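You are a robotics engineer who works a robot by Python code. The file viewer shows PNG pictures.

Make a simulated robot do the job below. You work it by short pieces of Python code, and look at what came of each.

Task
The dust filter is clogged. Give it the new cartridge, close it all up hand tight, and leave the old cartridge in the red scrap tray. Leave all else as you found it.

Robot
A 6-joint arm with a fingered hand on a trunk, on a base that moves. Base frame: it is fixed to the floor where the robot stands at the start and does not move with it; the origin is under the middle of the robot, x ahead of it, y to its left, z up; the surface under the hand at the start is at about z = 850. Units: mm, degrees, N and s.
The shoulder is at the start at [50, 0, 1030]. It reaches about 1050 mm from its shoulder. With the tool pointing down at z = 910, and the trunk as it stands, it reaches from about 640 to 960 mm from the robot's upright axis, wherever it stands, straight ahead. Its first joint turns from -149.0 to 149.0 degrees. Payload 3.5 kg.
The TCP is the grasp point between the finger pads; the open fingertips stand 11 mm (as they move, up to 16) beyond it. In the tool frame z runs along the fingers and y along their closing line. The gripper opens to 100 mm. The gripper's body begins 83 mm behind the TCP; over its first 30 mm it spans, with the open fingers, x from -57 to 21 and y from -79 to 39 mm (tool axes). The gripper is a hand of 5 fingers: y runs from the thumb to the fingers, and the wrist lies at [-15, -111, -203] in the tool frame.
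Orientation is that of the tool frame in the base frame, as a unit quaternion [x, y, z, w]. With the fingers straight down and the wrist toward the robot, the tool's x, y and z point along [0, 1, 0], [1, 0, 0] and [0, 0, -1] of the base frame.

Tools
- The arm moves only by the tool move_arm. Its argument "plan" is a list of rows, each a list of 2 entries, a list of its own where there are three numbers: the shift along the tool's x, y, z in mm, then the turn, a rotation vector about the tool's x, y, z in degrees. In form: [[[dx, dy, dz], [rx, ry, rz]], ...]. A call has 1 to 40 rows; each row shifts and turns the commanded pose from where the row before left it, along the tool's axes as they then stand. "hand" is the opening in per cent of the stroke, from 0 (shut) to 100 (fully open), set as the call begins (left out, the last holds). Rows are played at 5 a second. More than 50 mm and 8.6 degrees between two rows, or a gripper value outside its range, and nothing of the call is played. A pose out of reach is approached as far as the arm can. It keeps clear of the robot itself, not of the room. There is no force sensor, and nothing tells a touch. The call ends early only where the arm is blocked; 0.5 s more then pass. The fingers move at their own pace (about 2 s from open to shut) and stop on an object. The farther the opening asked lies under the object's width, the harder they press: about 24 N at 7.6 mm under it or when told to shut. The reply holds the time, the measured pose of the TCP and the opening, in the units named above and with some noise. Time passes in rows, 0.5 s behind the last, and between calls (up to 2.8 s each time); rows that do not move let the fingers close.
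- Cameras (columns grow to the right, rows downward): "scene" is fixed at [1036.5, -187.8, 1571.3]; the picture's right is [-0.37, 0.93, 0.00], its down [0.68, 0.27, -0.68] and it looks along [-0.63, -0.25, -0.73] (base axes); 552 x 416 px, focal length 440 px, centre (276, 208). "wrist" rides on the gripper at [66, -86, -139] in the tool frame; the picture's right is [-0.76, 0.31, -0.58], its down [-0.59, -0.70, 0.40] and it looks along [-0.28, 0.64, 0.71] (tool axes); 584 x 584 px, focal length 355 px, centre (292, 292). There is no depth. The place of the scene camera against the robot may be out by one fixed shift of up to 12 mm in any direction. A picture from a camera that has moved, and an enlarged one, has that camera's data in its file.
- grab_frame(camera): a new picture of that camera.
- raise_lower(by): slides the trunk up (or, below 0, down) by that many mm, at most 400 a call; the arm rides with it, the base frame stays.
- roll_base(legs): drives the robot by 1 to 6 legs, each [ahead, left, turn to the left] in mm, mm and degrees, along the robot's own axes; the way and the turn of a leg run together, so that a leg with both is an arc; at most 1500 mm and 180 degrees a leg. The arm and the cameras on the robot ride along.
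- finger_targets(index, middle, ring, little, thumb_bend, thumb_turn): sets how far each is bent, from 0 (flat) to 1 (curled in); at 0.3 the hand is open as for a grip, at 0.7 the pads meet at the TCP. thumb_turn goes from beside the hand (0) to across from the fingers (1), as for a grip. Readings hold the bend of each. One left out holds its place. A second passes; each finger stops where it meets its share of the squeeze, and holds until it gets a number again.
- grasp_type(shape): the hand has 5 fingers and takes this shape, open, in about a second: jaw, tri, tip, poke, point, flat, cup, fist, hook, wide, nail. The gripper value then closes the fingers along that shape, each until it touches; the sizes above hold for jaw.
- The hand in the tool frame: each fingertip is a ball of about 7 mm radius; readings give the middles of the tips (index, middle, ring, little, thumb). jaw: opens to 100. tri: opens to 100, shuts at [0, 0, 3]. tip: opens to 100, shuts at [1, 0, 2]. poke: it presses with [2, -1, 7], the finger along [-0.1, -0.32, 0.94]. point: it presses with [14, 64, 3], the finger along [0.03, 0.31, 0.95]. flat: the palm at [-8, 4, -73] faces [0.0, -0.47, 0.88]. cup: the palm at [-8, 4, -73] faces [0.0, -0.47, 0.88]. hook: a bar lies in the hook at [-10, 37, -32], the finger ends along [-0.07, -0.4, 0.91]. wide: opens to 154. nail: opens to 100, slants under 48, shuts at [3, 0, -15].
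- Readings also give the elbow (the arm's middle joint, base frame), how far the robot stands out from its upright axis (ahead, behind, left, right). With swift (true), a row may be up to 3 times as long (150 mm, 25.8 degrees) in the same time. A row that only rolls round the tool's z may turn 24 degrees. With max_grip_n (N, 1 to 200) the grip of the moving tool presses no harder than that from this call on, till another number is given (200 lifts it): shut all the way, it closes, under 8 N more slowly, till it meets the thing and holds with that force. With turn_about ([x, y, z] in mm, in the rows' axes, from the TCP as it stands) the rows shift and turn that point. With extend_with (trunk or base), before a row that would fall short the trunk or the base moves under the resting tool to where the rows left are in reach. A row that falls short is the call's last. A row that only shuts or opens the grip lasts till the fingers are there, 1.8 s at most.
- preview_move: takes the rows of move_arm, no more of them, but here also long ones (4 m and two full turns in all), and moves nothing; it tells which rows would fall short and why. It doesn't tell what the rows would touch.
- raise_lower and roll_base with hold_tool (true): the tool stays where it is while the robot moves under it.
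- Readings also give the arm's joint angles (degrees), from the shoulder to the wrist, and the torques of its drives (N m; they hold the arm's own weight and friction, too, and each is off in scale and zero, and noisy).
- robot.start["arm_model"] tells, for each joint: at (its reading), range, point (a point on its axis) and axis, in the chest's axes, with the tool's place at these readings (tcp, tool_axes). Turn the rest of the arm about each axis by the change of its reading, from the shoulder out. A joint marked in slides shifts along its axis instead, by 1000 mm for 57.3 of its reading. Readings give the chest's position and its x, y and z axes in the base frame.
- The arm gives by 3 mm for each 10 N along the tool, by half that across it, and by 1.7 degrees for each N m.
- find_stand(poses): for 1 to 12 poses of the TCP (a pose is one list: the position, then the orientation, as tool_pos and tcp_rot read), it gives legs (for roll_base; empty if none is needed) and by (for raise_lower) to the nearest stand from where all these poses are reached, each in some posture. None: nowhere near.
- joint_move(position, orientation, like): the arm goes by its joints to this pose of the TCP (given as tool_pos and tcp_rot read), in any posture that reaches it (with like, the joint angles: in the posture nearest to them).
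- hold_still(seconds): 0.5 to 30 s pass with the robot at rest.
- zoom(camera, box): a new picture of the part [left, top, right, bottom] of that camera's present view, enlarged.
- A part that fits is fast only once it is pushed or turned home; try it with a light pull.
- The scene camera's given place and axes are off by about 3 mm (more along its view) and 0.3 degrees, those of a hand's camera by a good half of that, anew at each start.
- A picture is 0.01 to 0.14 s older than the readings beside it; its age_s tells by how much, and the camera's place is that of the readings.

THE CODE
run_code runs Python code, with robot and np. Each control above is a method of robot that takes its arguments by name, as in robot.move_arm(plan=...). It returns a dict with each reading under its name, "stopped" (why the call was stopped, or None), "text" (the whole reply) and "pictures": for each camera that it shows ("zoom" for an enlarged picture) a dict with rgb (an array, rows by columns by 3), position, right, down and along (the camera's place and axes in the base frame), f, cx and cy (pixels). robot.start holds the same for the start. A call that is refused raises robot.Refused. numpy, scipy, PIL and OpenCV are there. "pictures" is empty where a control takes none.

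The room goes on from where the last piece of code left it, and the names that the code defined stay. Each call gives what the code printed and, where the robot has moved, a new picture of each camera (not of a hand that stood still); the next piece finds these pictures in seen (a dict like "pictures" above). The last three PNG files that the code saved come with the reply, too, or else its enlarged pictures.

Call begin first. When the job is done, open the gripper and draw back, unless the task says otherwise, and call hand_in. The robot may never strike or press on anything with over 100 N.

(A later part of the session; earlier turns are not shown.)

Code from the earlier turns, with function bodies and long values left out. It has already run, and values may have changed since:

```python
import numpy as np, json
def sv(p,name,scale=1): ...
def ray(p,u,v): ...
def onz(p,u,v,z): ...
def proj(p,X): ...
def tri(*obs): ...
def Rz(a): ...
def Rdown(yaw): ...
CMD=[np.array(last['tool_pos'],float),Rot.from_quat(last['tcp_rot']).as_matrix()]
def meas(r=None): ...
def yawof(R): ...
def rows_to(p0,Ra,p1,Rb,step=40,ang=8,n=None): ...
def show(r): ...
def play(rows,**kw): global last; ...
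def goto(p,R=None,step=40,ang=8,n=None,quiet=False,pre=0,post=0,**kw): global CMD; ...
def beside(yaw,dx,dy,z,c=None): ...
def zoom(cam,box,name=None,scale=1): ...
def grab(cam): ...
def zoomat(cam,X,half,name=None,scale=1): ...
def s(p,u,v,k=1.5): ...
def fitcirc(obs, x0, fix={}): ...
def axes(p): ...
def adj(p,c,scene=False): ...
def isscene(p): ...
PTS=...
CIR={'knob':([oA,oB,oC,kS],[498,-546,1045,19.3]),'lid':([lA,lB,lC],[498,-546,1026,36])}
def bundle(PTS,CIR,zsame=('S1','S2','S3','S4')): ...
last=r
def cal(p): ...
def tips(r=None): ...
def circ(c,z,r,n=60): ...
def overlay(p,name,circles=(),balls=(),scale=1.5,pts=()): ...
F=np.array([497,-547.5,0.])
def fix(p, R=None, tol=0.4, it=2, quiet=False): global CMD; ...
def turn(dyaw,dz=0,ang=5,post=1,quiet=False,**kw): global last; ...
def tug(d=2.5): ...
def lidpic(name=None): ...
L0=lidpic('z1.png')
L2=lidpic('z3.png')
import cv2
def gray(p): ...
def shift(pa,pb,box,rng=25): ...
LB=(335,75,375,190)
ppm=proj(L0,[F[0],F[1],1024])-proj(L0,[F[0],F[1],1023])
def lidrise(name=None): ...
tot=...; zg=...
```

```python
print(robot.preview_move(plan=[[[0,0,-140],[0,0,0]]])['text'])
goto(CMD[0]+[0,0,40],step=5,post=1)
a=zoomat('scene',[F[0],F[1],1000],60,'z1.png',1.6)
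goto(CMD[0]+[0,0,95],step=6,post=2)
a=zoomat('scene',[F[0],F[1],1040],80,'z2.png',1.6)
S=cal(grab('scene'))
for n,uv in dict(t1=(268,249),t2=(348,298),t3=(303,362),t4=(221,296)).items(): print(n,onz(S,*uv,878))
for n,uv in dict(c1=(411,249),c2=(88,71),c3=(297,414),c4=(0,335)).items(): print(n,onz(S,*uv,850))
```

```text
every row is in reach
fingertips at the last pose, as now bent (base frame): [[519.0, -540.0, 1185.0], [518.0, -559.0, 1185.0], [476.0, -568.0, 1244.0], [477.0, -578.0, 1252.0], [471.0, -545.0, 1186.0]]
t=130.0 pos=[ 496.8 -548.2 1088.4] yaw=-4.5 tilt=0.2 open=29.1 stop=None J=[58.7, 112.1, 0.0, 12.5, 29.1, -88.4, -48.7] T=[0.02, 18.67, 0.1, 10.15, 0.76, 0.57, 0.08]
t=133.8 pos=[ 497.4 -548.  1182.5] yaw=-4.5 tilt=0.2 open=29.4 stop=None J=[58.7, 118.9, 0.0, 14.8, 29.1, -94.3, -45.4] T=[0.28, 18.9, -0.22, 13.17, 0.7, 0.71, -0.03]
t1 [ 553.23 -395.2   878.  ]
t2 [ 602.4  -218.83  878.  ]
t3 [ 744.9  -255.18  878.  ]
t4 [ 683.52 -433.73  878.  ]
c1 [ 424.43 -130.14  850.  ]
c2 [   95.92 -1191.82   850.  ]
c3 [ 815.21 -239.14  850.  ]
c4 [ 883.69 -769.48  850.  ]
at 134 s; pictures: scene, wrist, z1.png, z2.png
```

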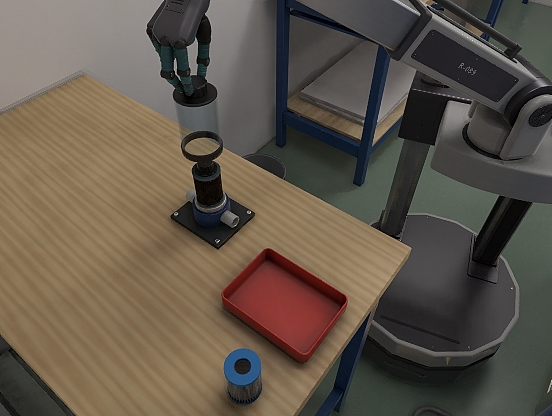

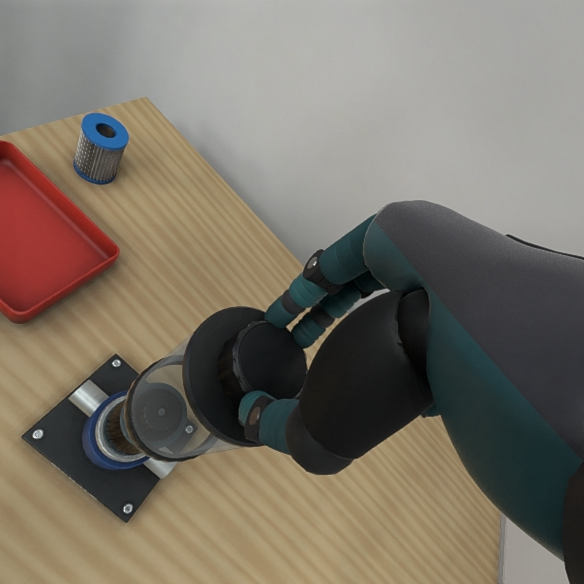

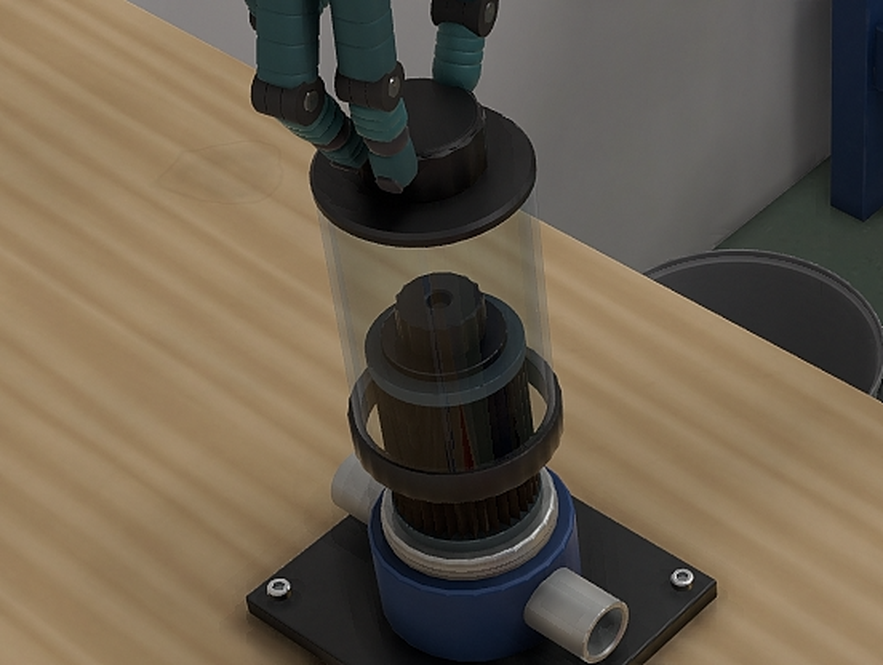

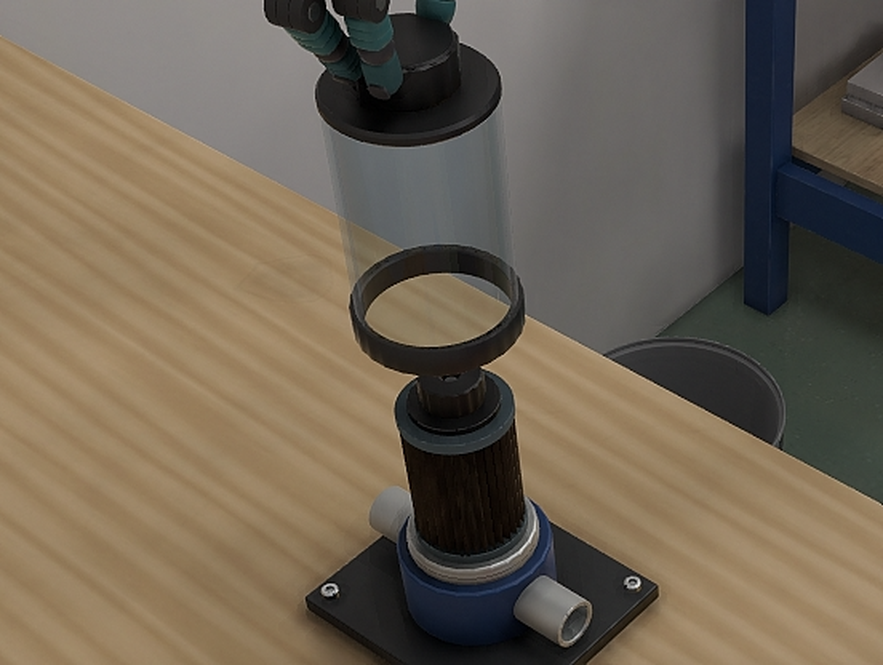

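```python
r=robot.hold_still(seconds=1);last=r;show(r);print(r['fingertips'])
p,R=meas()
a=zoomat('scene',[F[0],F[1],1120],50)
overlay(a,'z1.png',[circ(p,p[2]+6.5,19.3),circ(p,p[2]-13.5,36),circ(p,p[2]-138,38)],tips()[[0,1,4]],1.8)
b=zoom('wrist',[110,290,330,510])
overlay(b,'z2.png',[circ(p,p[2]+6.5,19.3),circ(p,p[2]-13.5,36),circ(p,p[2]-138,38)],tips()[[0,1,4]],1.6)
```

```text
t=134.8 pos=[ 497.4 -548.  1182.3] yaw=-4.5 tilt=0.2 open=29.4 stop=None J=[58.7, 118.8, 0.0, 14.8, 29.2, -94.3, -45.4] T=[0.47, 18.57, -0.2, 13.98, 0.75, 0.73, -0.04]
[[8.4, 21.2, 4.4], [-8.6, 19.8, 2.9], [-23.3, -18.2, -55.7], [-32.5, -16.9, -62.7], [0.1, -27.2, 2.4]]
at 135 s; pictures: scene, wrist, z1.png, z2.png
```

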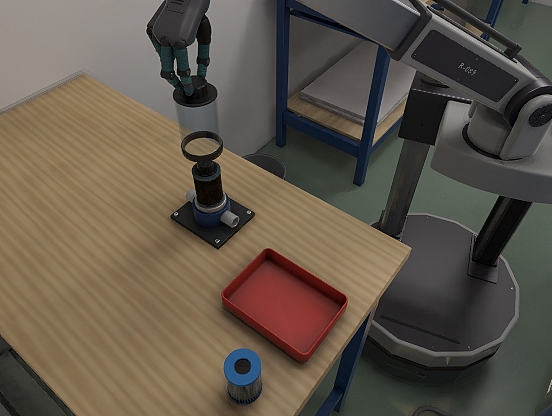

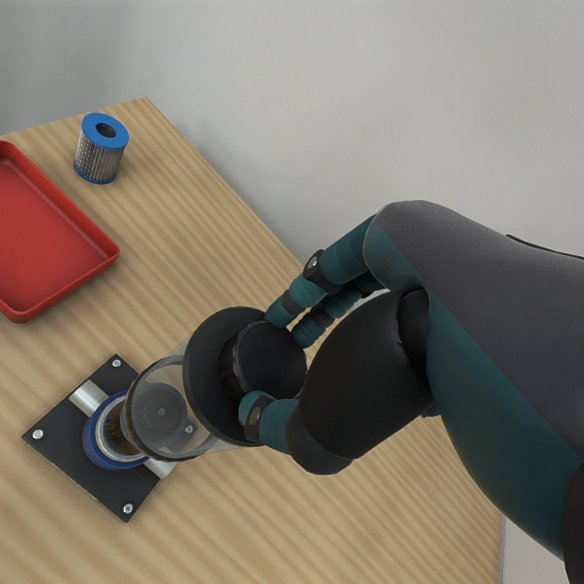

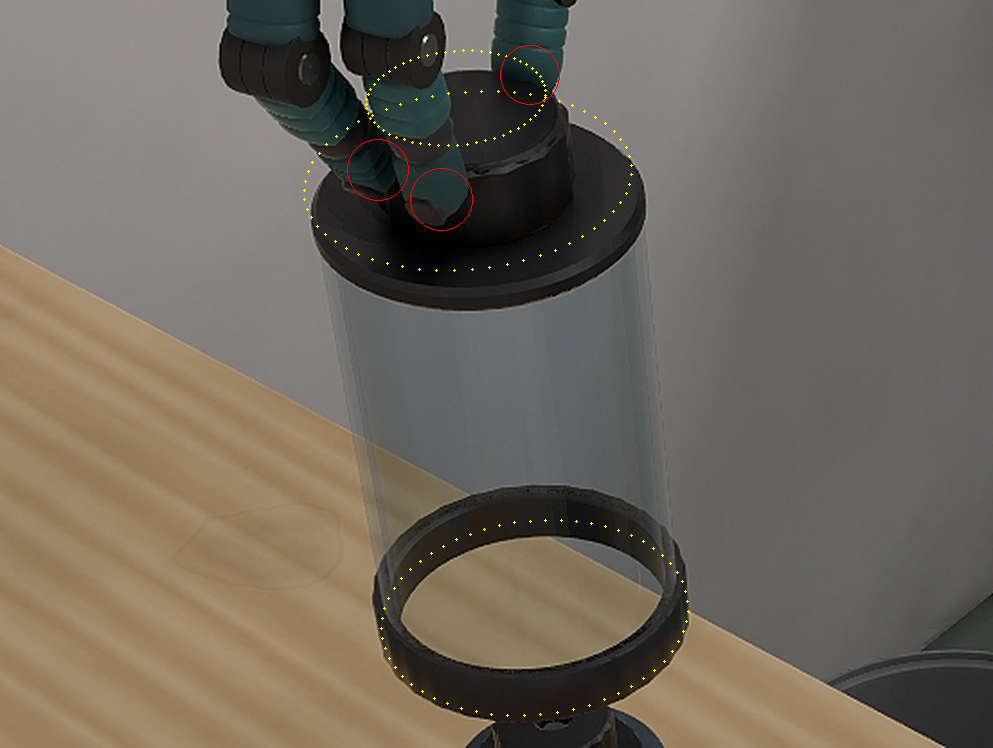

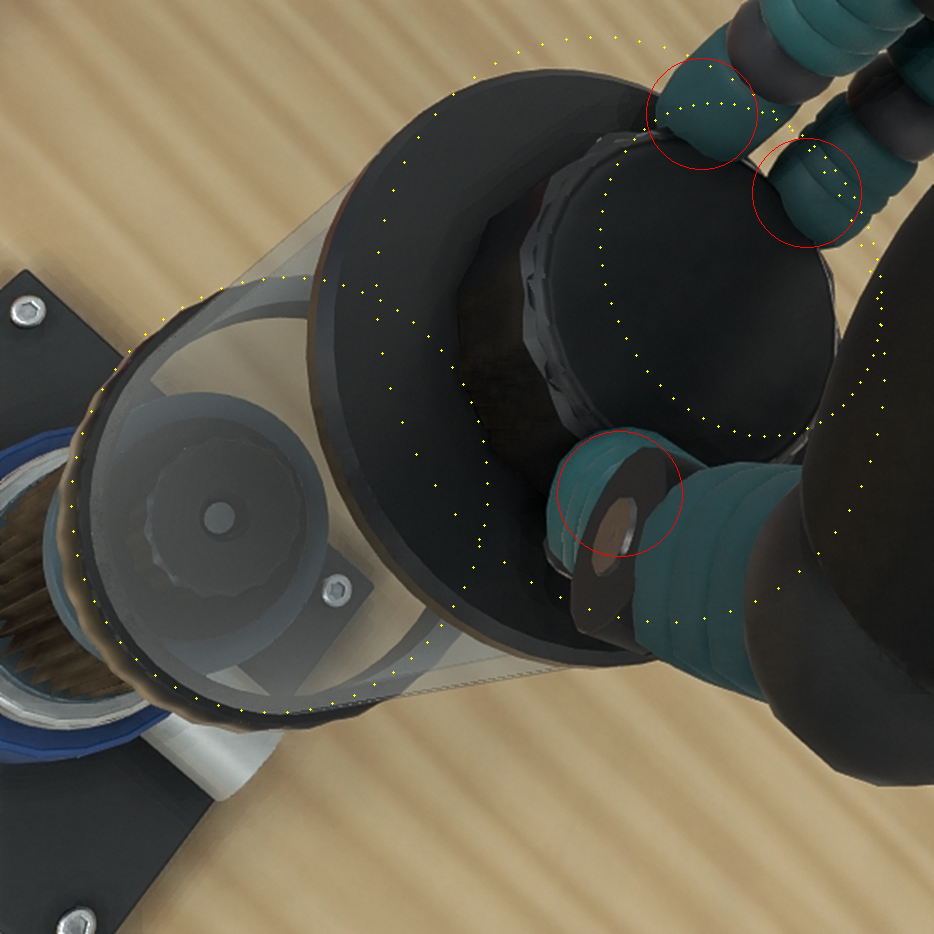

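```python
ca,cb=cal(a),cal(b)
print('lid',fitcirc([(ca,[(314,208),(470,285),(640,200),(360,262),(590,256)],1.8),(cb,[(325,320),(375,170),(550,72),(380,530),(500,628)],1.6)],[497,-547,1165,36]))
print('knobtop',fitcirc([(ca,[(480,73),(562,112),(500,160)],1.8),(cb,[(552,290),(580,185),(655,140),(600,410),(832,330)],1.6)],[497,-547,1185,19.3]))
print('collar inner bottom',fitcirc([(ca,[(545,537),(450,556),(630,556),(403,605),(662,592)],1.8),(cb,[(290,317),(200,335),(150,378),(420,640),(350,688)],1.6)],[497,-547,1045,33]))
print('collar outer bottom',fitcirc([(ca,[(530,718),(420,690),(640,686),(380,640),(688,625)],1.8),(cb,[(58,520),(75,620),(160,705),(270,730)],1.6)],[497,-547,1045,38]))
print('meas',meas()[0])
```

```text
lid (array([ 493.4, -547.5, 1163.3,   36.8]), 0.59)
knobtop (array([ 494.1, -546.4, 1182.3,   18.9]), 0.24)
collar inner bottom (array([ 496. , -550.5, 1040.3,   34.4]), 0.54)
collar outer bottom (array([ 495.4, -548.5, 1042.7,   39. ]), 0.53)
meas [ 497.4 -548.  1182.3]
at 135 s; pictures: none, as the robot has not moved
```

```python
def wz(name=None): return zoom('wrist',[110,290,330,510],name,1.3)
def shift2(pa,pb,box,rng=40):
    A=gray(pa);B=gray(pb);x0,y0,x1,y1=box
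    T=A[y0:y1,x0:x1];ya=max(0,y0-rng);xa=max(0,x0-rng);S=B[ya:y1+rng,xa:x1+rng]
    m=cv2.matchTemplate(S,T,cv2.TM_CCOEFF_NORMED);j,i=np.unravel_index(m.argmax(),m.shape)
    return int(i+xa-x0),int(j+ya-y0),round(float(m.max()),3)
KB=(210,50,380,200)
goto(CMD[0]+[1,1.2,-20],step=3,post=1);w=wz();print(shift2(b,w,KB),[last['fingertips'][i] for i in (0,1,4)])
goto(CMD[0]+[0,0,-20],step=3,post=1);w=wz();print(shift2(b,w,KB),[last['fingertips'][i] for i in (0,1,4)])
a=zoomat('scene',[F[0],F[1],1020],50,'z1.png',1.6)
w=wz('z2.png')
```

```text
t=136.5 pos=[ 496.4 -545.8 1163. ] yaw=-4.6 tilt=0.1 open=29.4 stop=None J=[58.6, 117.5, 0.0, 14.2, 29.1, -93.1, -46.0] T=[0.25, 18.78, -0.53, 13.26, 0.64, 0.7, 0.0]
(0, 0, 0.995) [[8.4, 21.2, 4.4], [-8.6, 19.8, 2.9], [0.1, -27.2, 2.4]]
t=138.4 pos=[ 498.1 -544.9 1144.3] yaw=-4.5 tilt=0.2 open=29.4 stop=None J=[58.5, 116.1, 0.0, 13.7, 29.0, -91.8, -46.6] T=[0.56, 19.29, 0.04, 12.59, 0.71, 0.63, 0.07]
(0, 0, 0.998) [[8.4, 21.2, 4.4], [-8.6, 19.8, 2.9], [0.1, -27.2, 2.4]]
at 138 s; pictures: scene, wrist, z1.png, z2.png
```

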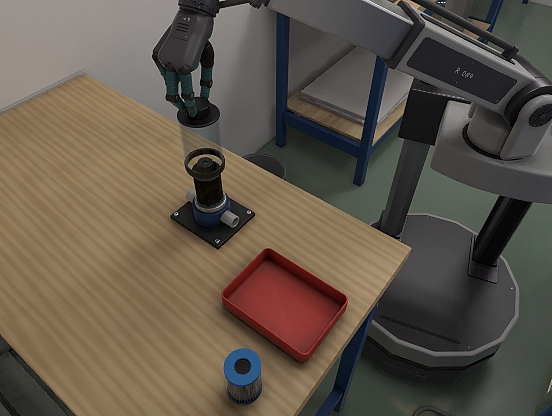

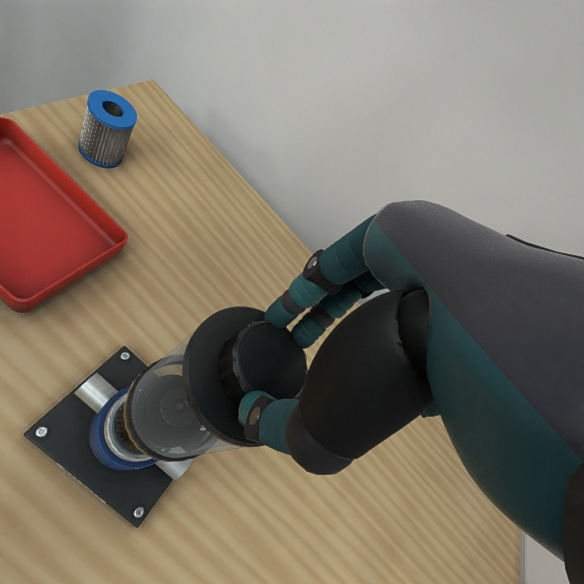

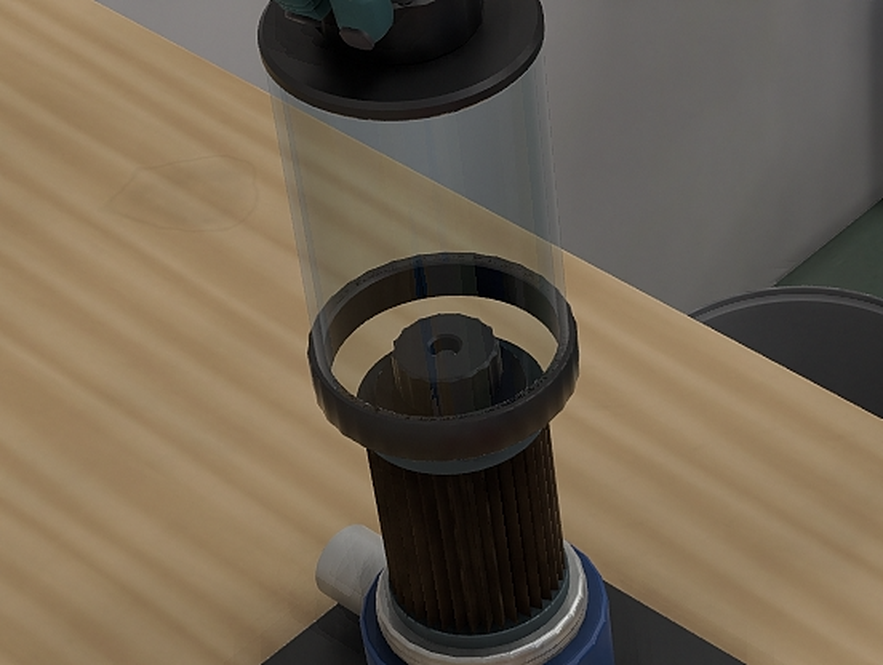

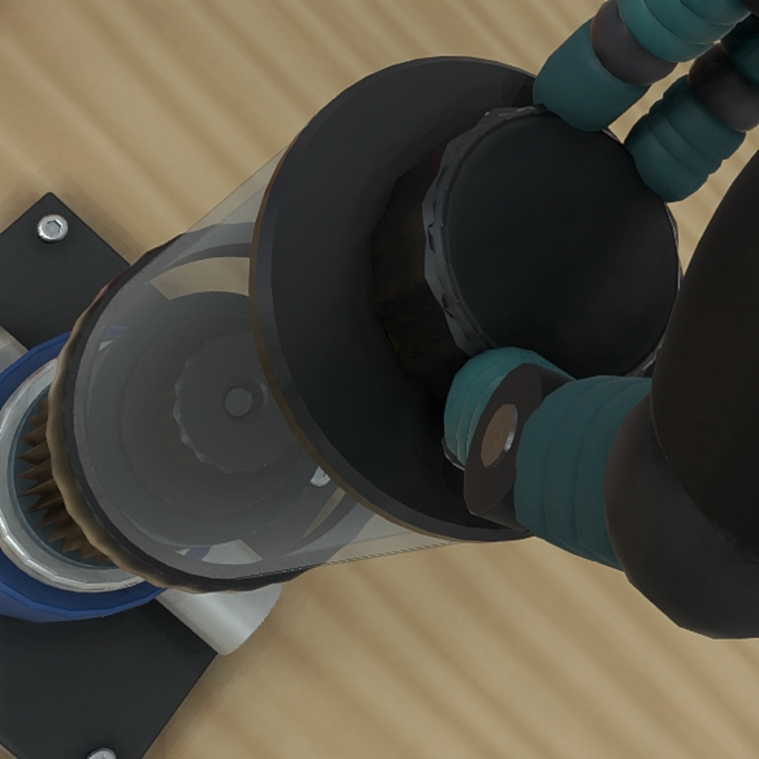

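```python
BP=np.array([630,-625.])
print(robot.preview_move(plan=rows_to(CMD[0],CMD[1],np.array([BP[0],BP[1],1170]),CMD[1],n=1)+[[[0,0,185],[0,0,0]]])['text'])
def chk():
    w=wz();s_=shift2(b,w,KB);print('  slip',s_,[last['fingertips'][i] for i in (0,1,4)]);return abs(s_[0])+abs(s_[1])<=4
goto(CMD[0]+[0,0,28],step=3,post=1)
ok=chk()
if ok:
    goto([(F[0]+BP[0])/2,(F[1]+BP[1])/2,CMD[0][2]],step=5,post=1);ok=chk()
if ok:
    goto([BP[0],BP[1],CMD[0][2]-40],step=5,post=1);ok=chk()
if ok:
    goto([BP[0],BP[1],1015],step=5,post=1);ok=chk()
a=zoomat('scene',[BP[0],BP[1],920],60,'z1.png',1.6)
w=wz('z2.png')
```

```text
would fall short: row 1, 2 (row 1: joint 3 at its end (1 is at the shoulder); short by 45.0 mm and 0.0 degrees; another posture of the arm reaches the last pose; with extend_with the robot looks for a place from which the rows are in reach)
fingertips at the last pose, as now bent (base frame): [[652.0, -617.0, 981.0], [650.0, -634.0, 982.0], [609.0, -645.0, 1040.0], [610.0, -654.0, 1048.0], [603.0, -621.0, 982.0]]
t=140.8 pos=[ 499.  -546.3 1169.6] yaw=-4.5 tilt=0.2 open=28.7 stop=None J=[58.6, 118.0, 0.0, 14.4, 29.1, -93.5, -45.8] T=[-0.27, 19.21, -0.26, 13.41, 0.78, 0.66, 0.05]
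  slip (-1, -1, 0.99) [[9.2, 22.2, 3.8], [-8.4, 21.0, 4.4], [-1.1, -27.1, 2.6]]
t=144.7 pos=[ 563.4 -583.5 1170.8] yaw=-4.5 tilt=0.2 open=15.7 stop=None J=[55.6, 115.8, 0.0, 17.9, 27.8, -90.3, -44.5] T=[0.58, 19.58, -0.19, 11.16, 0.64, 0.65, 0.0]
  slip (-40, -38, 0.315) [[7.1, 8.1, 2.3], [-8.7, 2.0, -1.8], [3.2, 0.3, -4.0]]
at 145 s; pictures: scene, wrist, z1.png, z2.png
```

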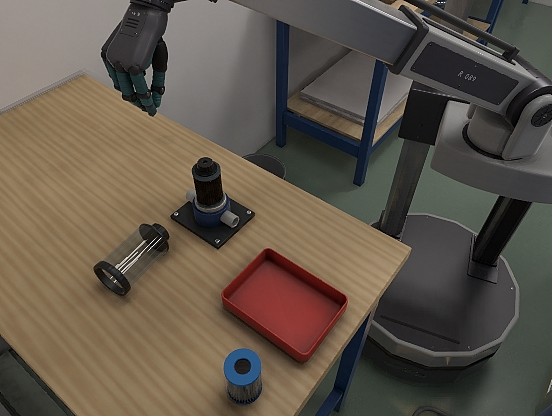

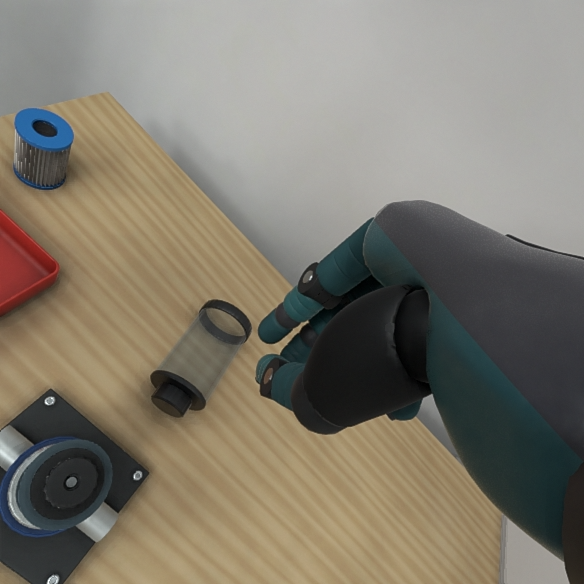

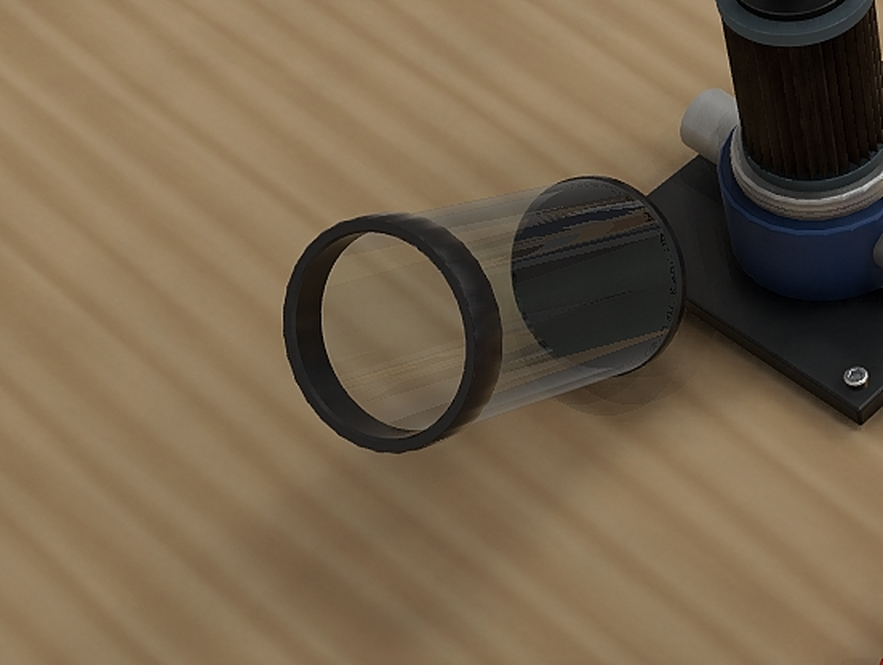

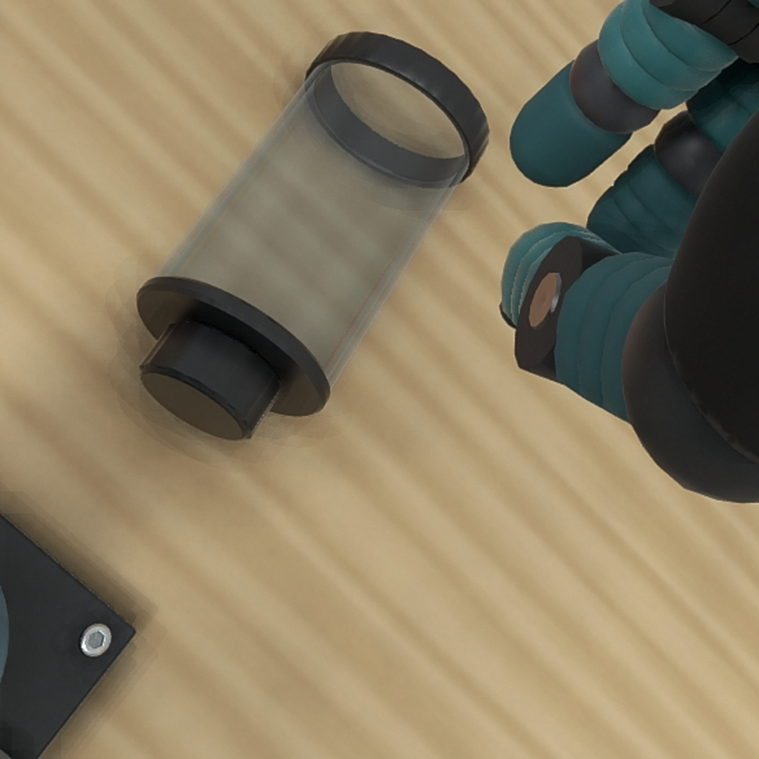

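```python
s0=grab('scene')
r=robot.hold_still(seconds=0.6);last=r
s1=grab('scene')
d=np.abs(gray(s0)-gray(s1));print(r['clock'],d[200:330,60:190].max(),(d[200:330,60:190]>25).sum())
a=zoom('scene',[70,200,200,310],'z1.png',1.8)
w=zoom('wrist',[120,270,290,440],'z2.png',1.5)
```

```text
146.3 220.66666 158
at 146 s; pictures: scene, wrist, z1.png, z2.png
```

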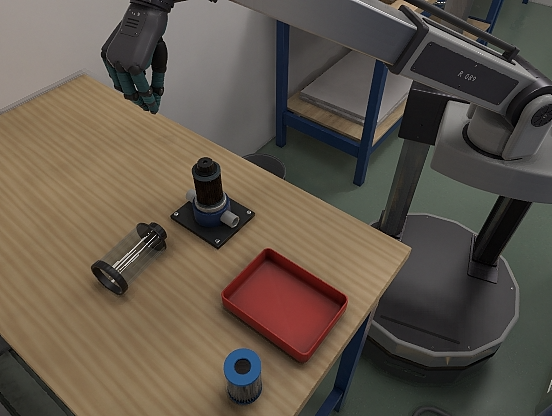

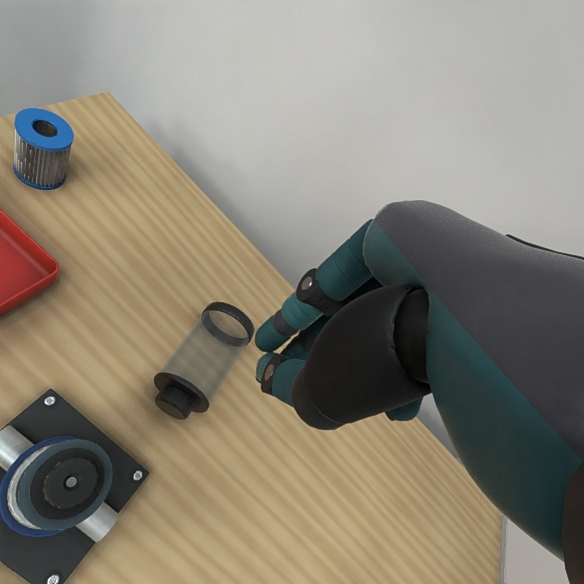

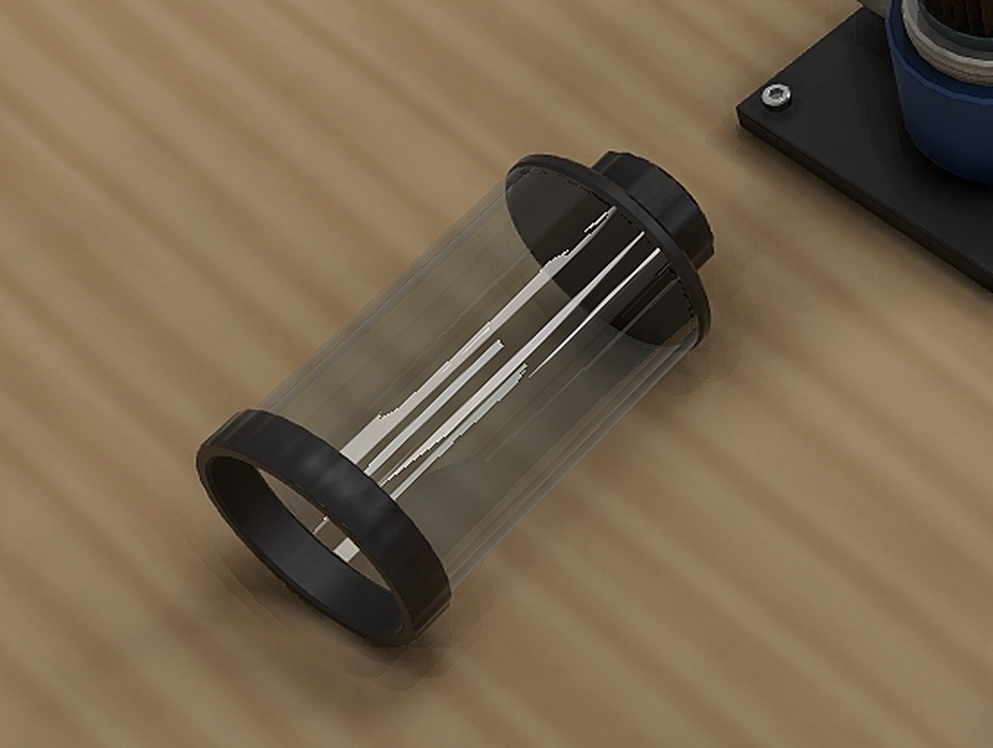

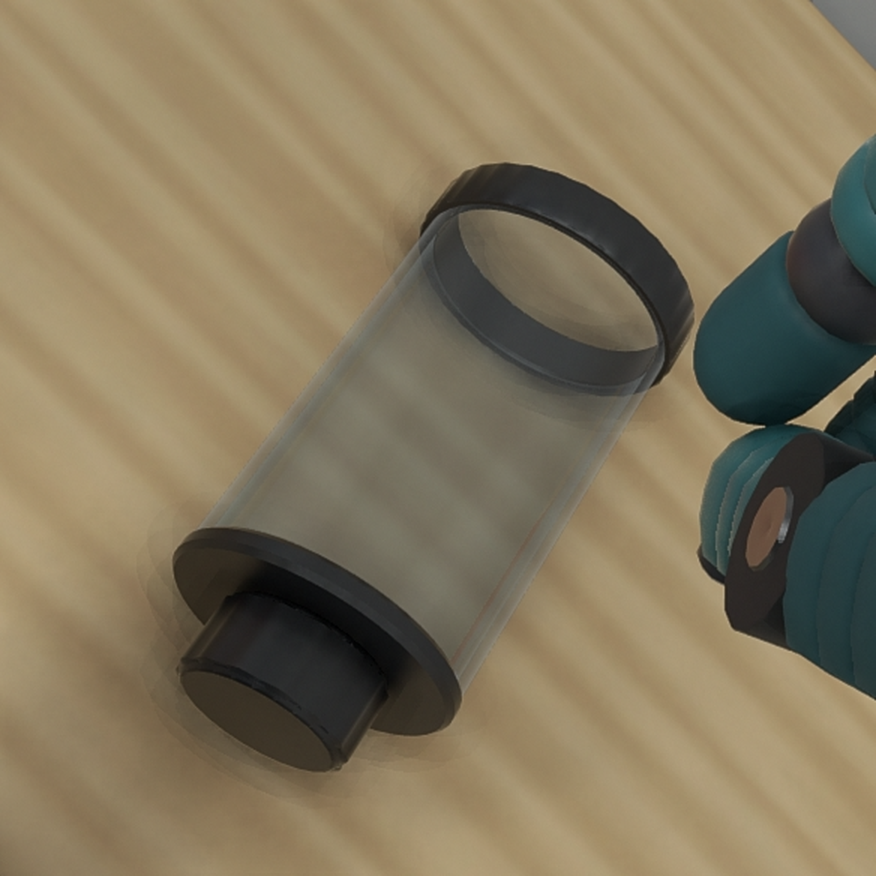

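```python
out=[]
w0=zoom('wrist',[120,270,290,440])
r=goto(CMD[0],hand=100,post=1)
for i in range(3):
    w1=zoom('wrist',[120,270,290,440]);print(last['clock'],shift2(w0,w1,(105,340,320,520),60))
    last=robot.hold_still(seconds=0.7)
a=zoom('scene',[70,200,200,310],'z1.png',1.8)
w=zoom('wrist',[120,270,290,440],'z2.png',1.5)
```

```text
t=147.4 pos=[ 563.3 -583.6 1170.8] yaw=-4.5 tilt=0.2 open=89.9 stop=None J=[55.6, 115.7, 0.0, 17.9, 27.8, -90.3, -44.5] T=[0.29, 19.54, -0.3, 11.31, 0.58, 0.54, -0.02]
147.4 (0, 0, 0.999)
148.3 (0, 0, 0.999)
149.1 (0, 0, 0.999)
at 150 s; pictures: scene, wrist, z1.png, z2.png
```

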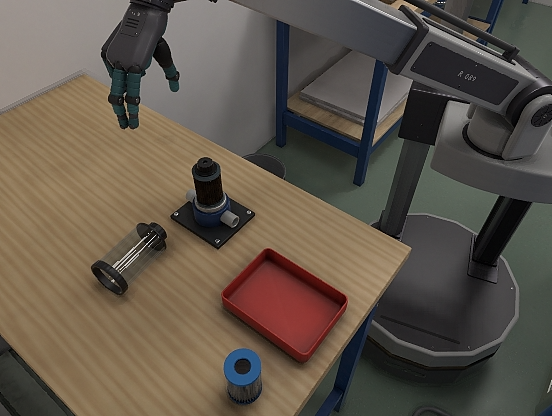

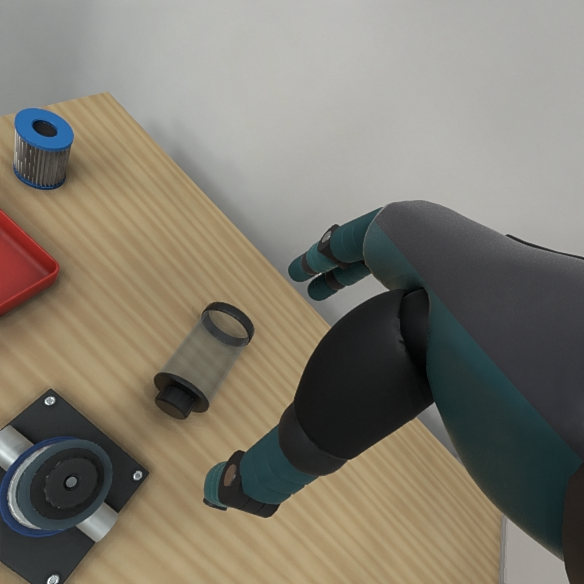

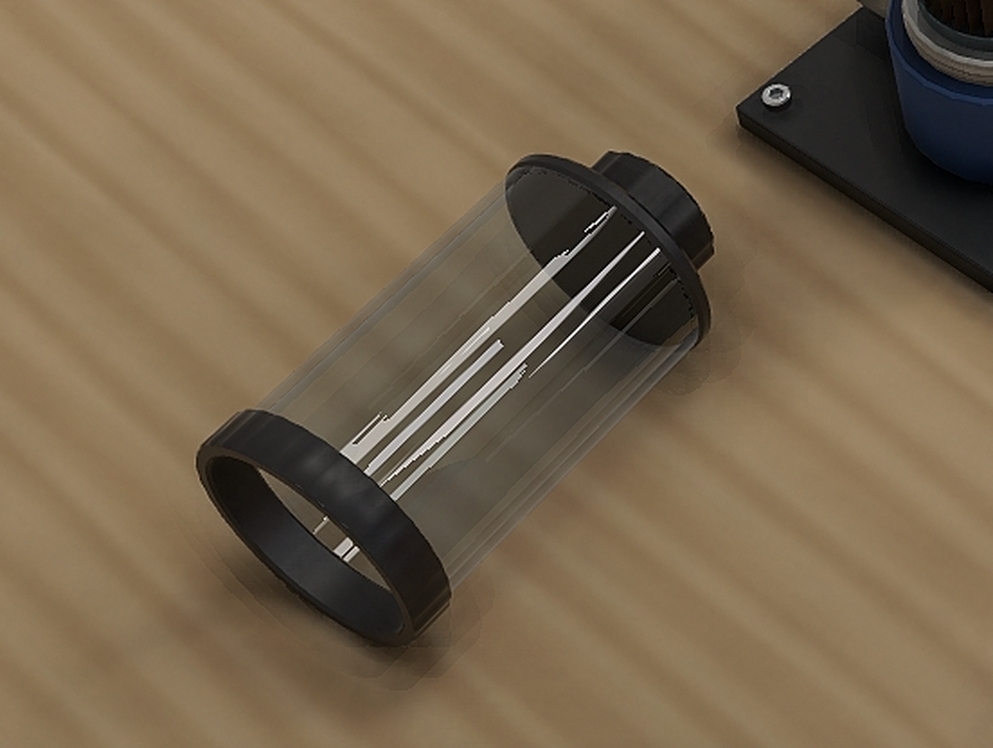

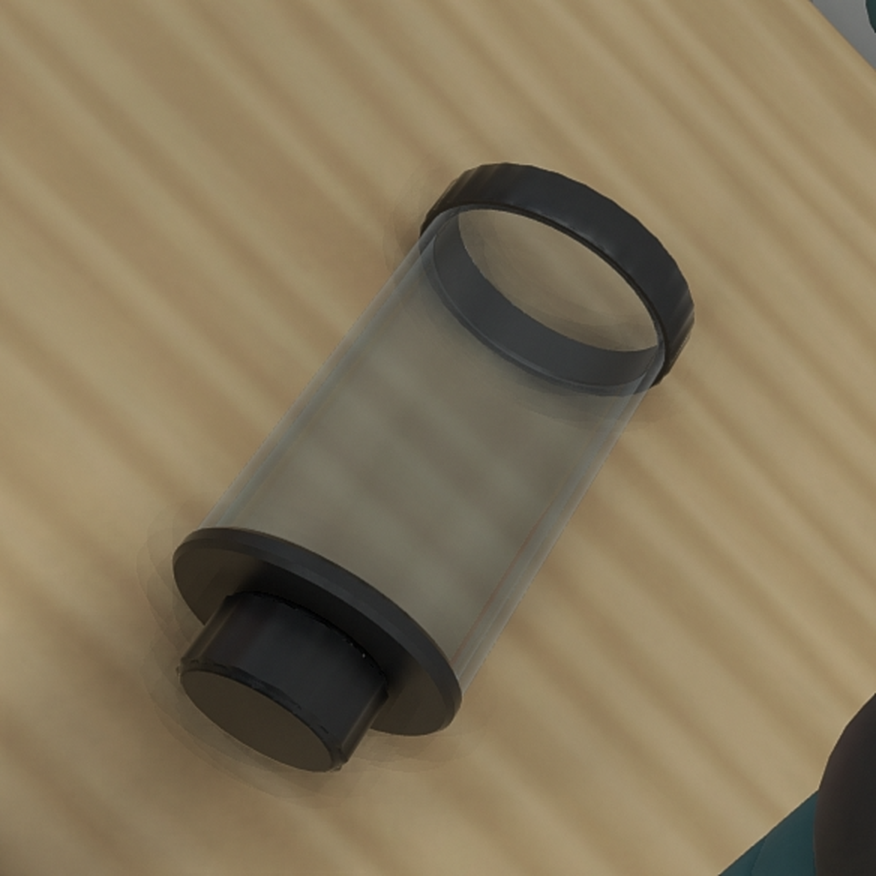

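```python
bowlS,bowlW=a,w
nS=zoom('scene',[165,150,255,218],'z1.png',1.8)
r=goto(*beside(-10,-50,-30,1075),post=3)
nA=zoomat('wrist',[F[0],F[1],970],90,'z2.png',1.5)
r=goto(*beside(-105,-50,-30,1075),post=3)
nB=zoomat('wrist',[F[0],F[1],970],90,'z3.png',1.5)
```

```text
t=154.4 pos=[ 458.9 -593.6 1073.5] yaw=-9.6 tilt=0.3 open=89.9 stop=None J=[63.3, 110.5, 0.0, 12.8, 29.3, -86.9, -49.2] T=[-0.01, 18.56, -0.26, 9.63, 0.58, 0.49, 0.02]
t=158.1 pos=[ 456.1 -504.8 1074.8] yaw=-104.7 tilt=0.3 open=89.9 stop=None J=[43.0, 113.3, 0.0, 8.5, -32.3, -93.1, 54.0] T=[0.76, 16.18, -0.21, 11.0, -0.62, 0.53, -0.02]
at 158 s; pictures: scene, wrist, z1.png, z2.png, z3.png
```

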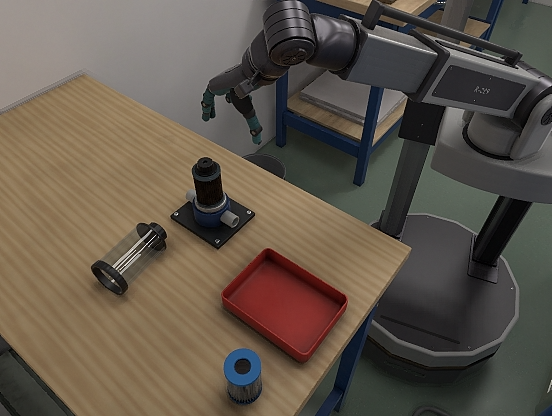

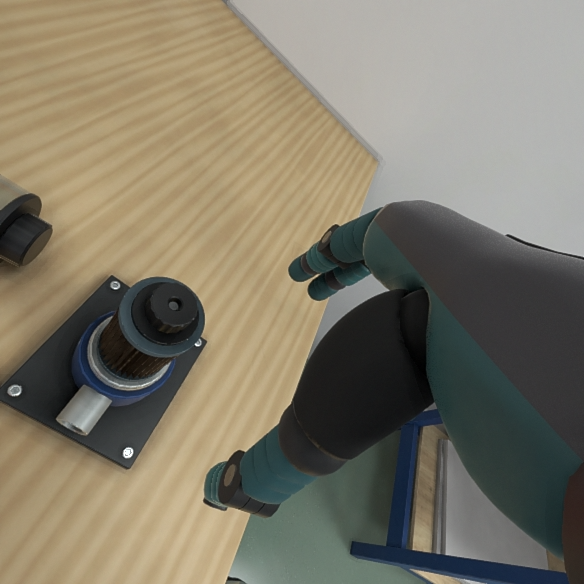

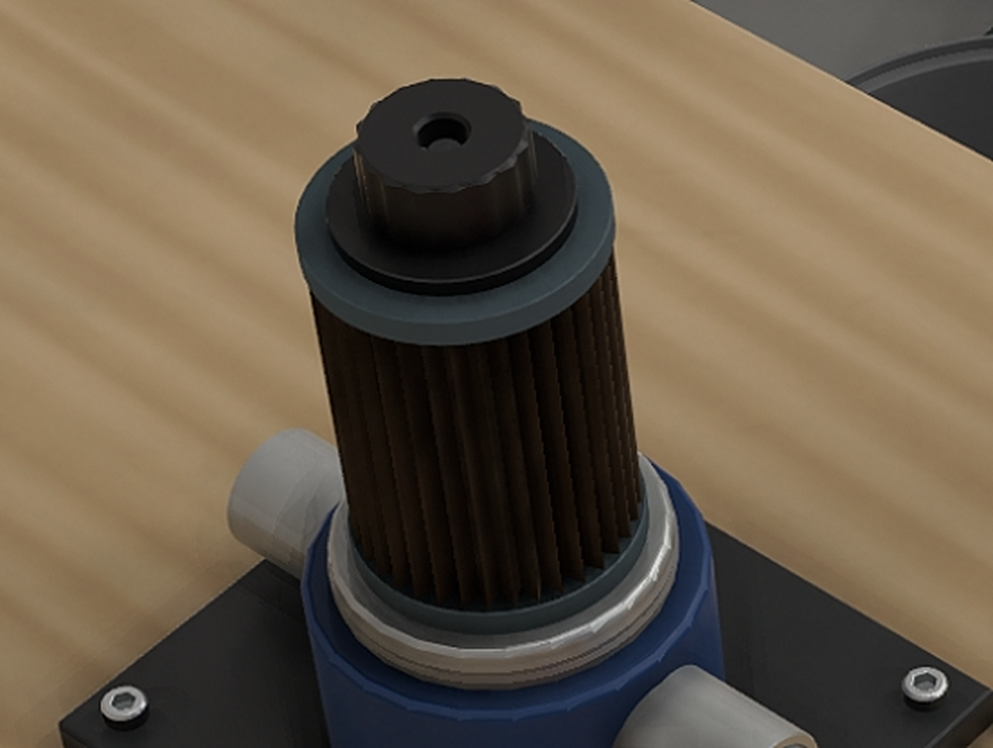

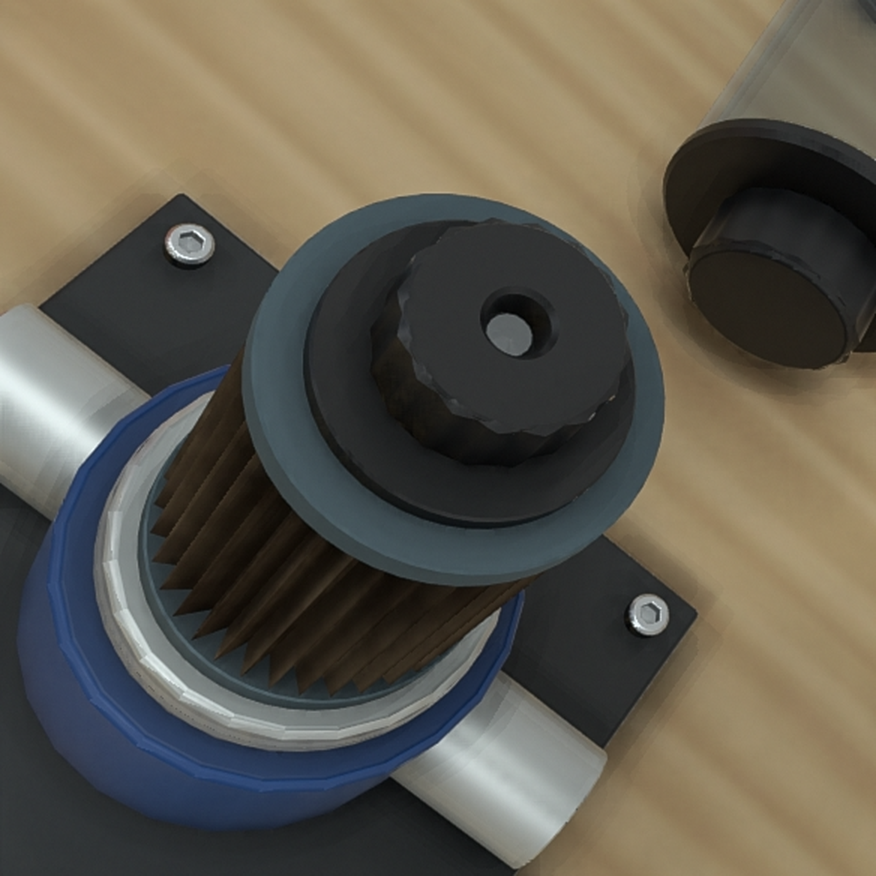

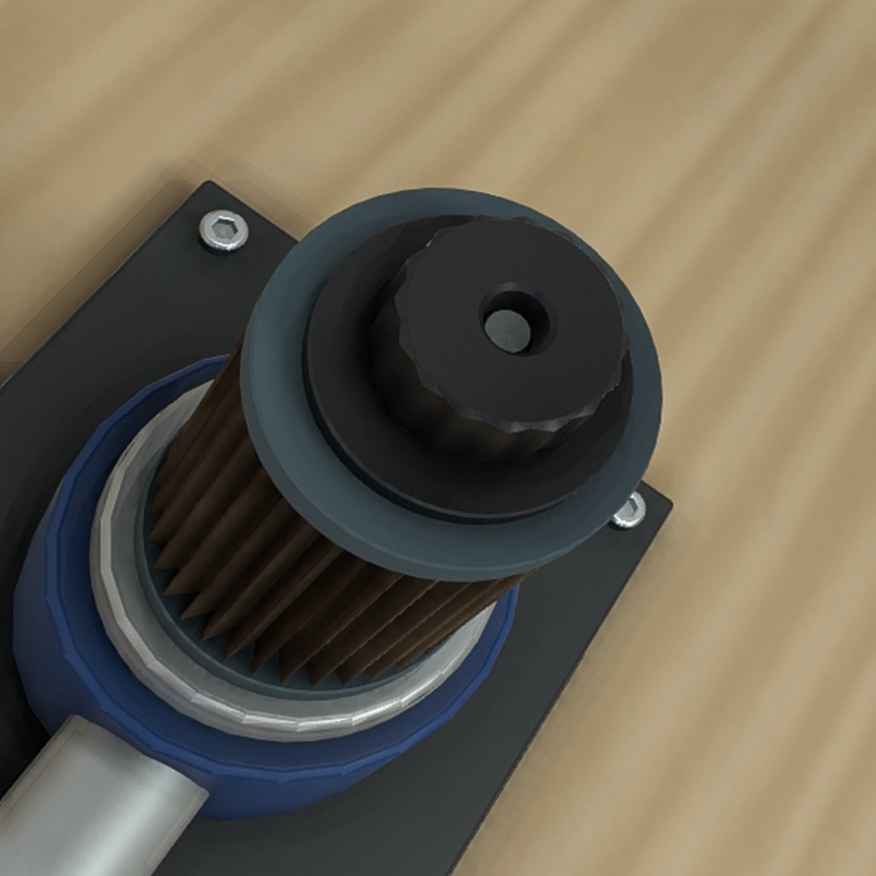

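```python
PTS['S1']+= [s(nA,190,243)]
PTS['S3']+= [s(nA,648,613),s(nB,224,229),s(nS,125,703,1.8)]
PTS['S4']+= [s(nB,628,509)]
PTS['S2']+= [s(nS,925,684,1.8)]
PTS['hole']=[s(nA,519,323),s(nB,516,318),s(nS,443,131,1.8)]
PTS['rod']=[s(nA,509,334),s(nB,507,331)]
CIR['cap']=([(nA,[(435,193),(664,400),(340,218),(630,300),(254,380),(490,572),(330,520),(620,515)],1.5),(nB,[(432,188),(661,395),(335,215),(628,296),(252,375),(490,567),(330,516),(618,510)],1.5),(nS,[(296,225),(613,205),(450,323),(340,292),(570,285)],1.8)],[497,-547,985,28])
CIR['flange']=([(nA,[(310,365),(400,222),(636,395),(490,520),(370,480),(600,478)],1.5),(nB,[(309,360),(400,217),(633,390),(490,515),(370,476),(598,474)],1.5),(nS,[(328,200),(576,190),(455,280),(370,258),(540,253)],1.8)],[497,-547,989,22])
CIR['nuttop']=([(nA,[(408,310),(500,222),(625,330),(520,421),(440,385),(590,255)],1.5),(nB,[(408,305),(500,219),(622,325),(520,418),(440,382),(588,250)],1.5),(nS,[(360,135),(443,80),(526,128),(445,184)],1.8)],[497,-547,1003,15])
CIR['blue']=([(nA,[(60,570),(95,680),(200,770),(300,780),(430,738),(170,386)],1.5),(nB,[(55,565),(85,665),(200,760),(300,770),(430,725),(160,378)],1.5),(nS,[(308,590),(400,692),(520,708),(630,682),(710,560)],1.8)],[497,-547,902,39])
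CIR['ring']=([(nA,[(110,560),(150,660),(250,725),(350,735),(440,697),(150,440)],1.5),(nB,[(106,550),(148,655),(250,717),(350,725),(440,687),(145,432)],1.5),(nS,[(334,555),(400,632),(510,650),(610,622),(668,540)],1.8)],[497,-547,910,32])
CW,CS=bundle(PTS,CIR)
```

```text
rms 0.42976103766382984 cw [ 1.71  2.24  0.17 -0.15  0.02  0.05] cs [ 6.46 -0.44 -0.19 -0.04  0.22 -0.22]
S1 [ 562.47 -504.07  862.24] [0.52 0.46 2.45]
S2 [ 465.64 -476.19  862.24] [0.41 0.42 2.45]
S3 [ 528.73 -620.16  862.23] [0.44 0.49 2.45]
S4 [ 432.   -592.18  862.24] [0.48 0.48 2.45]
hole [ 496.93 -548.15 1008.4 ] [0.5  0.52 2.29]
rod [ 496.99 -548.11 1003.94] [0.58 0.64 2.49]
knob [ 497.19 -547.82 1042.43   19.34] [0.34 0.4  2.15 0.22]
lid [ 496.79 -547.69 1023.1    36.02] [0.39 0.44 2.32 0.29]
cap [ 496.9  -548.01  989.03   27.86] [0.35 0.38 2.23 0.25]
flange [ 496.91 -547.85  994.02   22.14] [0.4  0.41 2.27 0.28]
nuttop [ 496.98 -548.15 1008.77   14.15] [0.38 0.48 2.22 0.26]
blue [ 497.21 -547.85  899.61   37.99] [0.39 0.42 2.49 0.34]
ring [ 496.77 -548.08  909.41   32.32] [0.4  0.41 2.51 0.37]
at 158 s; pictures: none, as the robot has not moved
```

```python
F=np.array([497,-548,0.])
goto([F[0],F[1],1060],Rdown(-118),hand=8,post=3)
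goto([F[0],F[1],1026],step=6,post=1)
fix([F[0],F[1],1026])
print(last['fingertips'])
z0=last['tool_pos'][2];T0=last['joint torques'][1]
for i in range(12):
    r=goto(CMD[0]-[0,0,1],post=1,quiet=True)
    lag=r['tool_pos'][2]-(z0-(i+1))
    print(r['tool_pos'],round(lag,1),r['joint torques'],[r['fingertips'][j][2] for j in (0,1,4)])
    if lag>2.2 or r['joint torques'][1]<T0-3.5: break
a=zoom('scene',[165,130,255,198],'z1.png',1.8)
goto(CMD[0]+[0,0,12],step=4,post=1)
```

```text
t=161.7 pos=[ 496.9 -548.3 1059.8] yaw=-117.5 tilt=0.2 open=22.1 stop=None J=[42.4, 109.6, 0.0, 12.4, -35.9, -97.1, 66.5] T=[0.18, 18.08, -0.21, 8.75, -0.77, 0.41, -0.03]
t=163.3 pos=[ 496.1 -547.8 1026.5] yaw=-117.5 tilt=0.1 open=11.7 stop=None J=[42.3, 106.9, 0.0, 11.8, -35.8, -94.9, 68.1] T=[0.45, 18.06, -0.2, 7.65, -0.72, 0.3, 0.01]
t=164.7 pos=[ 495.4 -548.5 1026.3] yaw=-118.0 tilt=0.5 open=11.8 stop=None J=[42.3, 106.8, 0.0, 11.8, -36.0, -94.8, 68.8] T=[0.48, 17.98, -0.19, 7.99, -0.75, 0.29, -0.01]
[[8.1, 10.7, 2.6], [-9.2, 11.1, 3.9], [-23.9, -16.6, -41.2], [-32.9, -16.3, -48.2], [-0.9, -12.2, 2.8]]
[496.6, -548.5, 1025.0] -0.3 [0.24, 17.79, -0.05, 7.25, -0.73, 0.37, -0.04] [2.6, 3.9, 2.8]
[496.6, -549.4, 1023.6] -0.7 [0.35, 17.48, -0.37, 7.05, -0.84, 0.39, 0.03] [2.6, 3.9, 2.8]
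[496.6, -549.4, 1023.6] 0.3 [0.23, 17.97, -0.22, 7.51, -0.83, 0.41, 0.01] [2.6, 3.9, 2.8]
[496.9, -548.8, 1021.6] -0.7 [0.38, 17.61, -0.12, 7.5, -0.74, 0.38, 0.04] [2.6, 3.9, 2.8]
[497.0, -548.7, 1021.2] -0.1 [0.83, 16.73, -0.02, 7.12, -0.6, 0.22, 0.02] [2.6, 3.9, 2.8]
[497.0, -548.5, 1021.1] 0.8 [0.48, 15.89, -0.23, 6.93, -0.53, 0.25, -0.06] [2.6, 3.9, 2.8]
[497.1, -548.7, 1021.3] 2.0 [1.14, 13.2, 0.08, 6.3, -0.26, 0.19, -0.05] [2.6, 3.9, 2.8]
t=169.5 pos=[ 497.4 -547.6 1030.9] yaw=-118.0 tilt=0.4 open=12.3 stop=None J=[42.2, 107.2, 0.0, 11.9, -36.0, -95.2, 68.7] T=[0.85, 17.41, -0.29, 8.1, -0.81, 0.35, 0.05]
at 169 s; pictures: scene, wrist, z1.png
```

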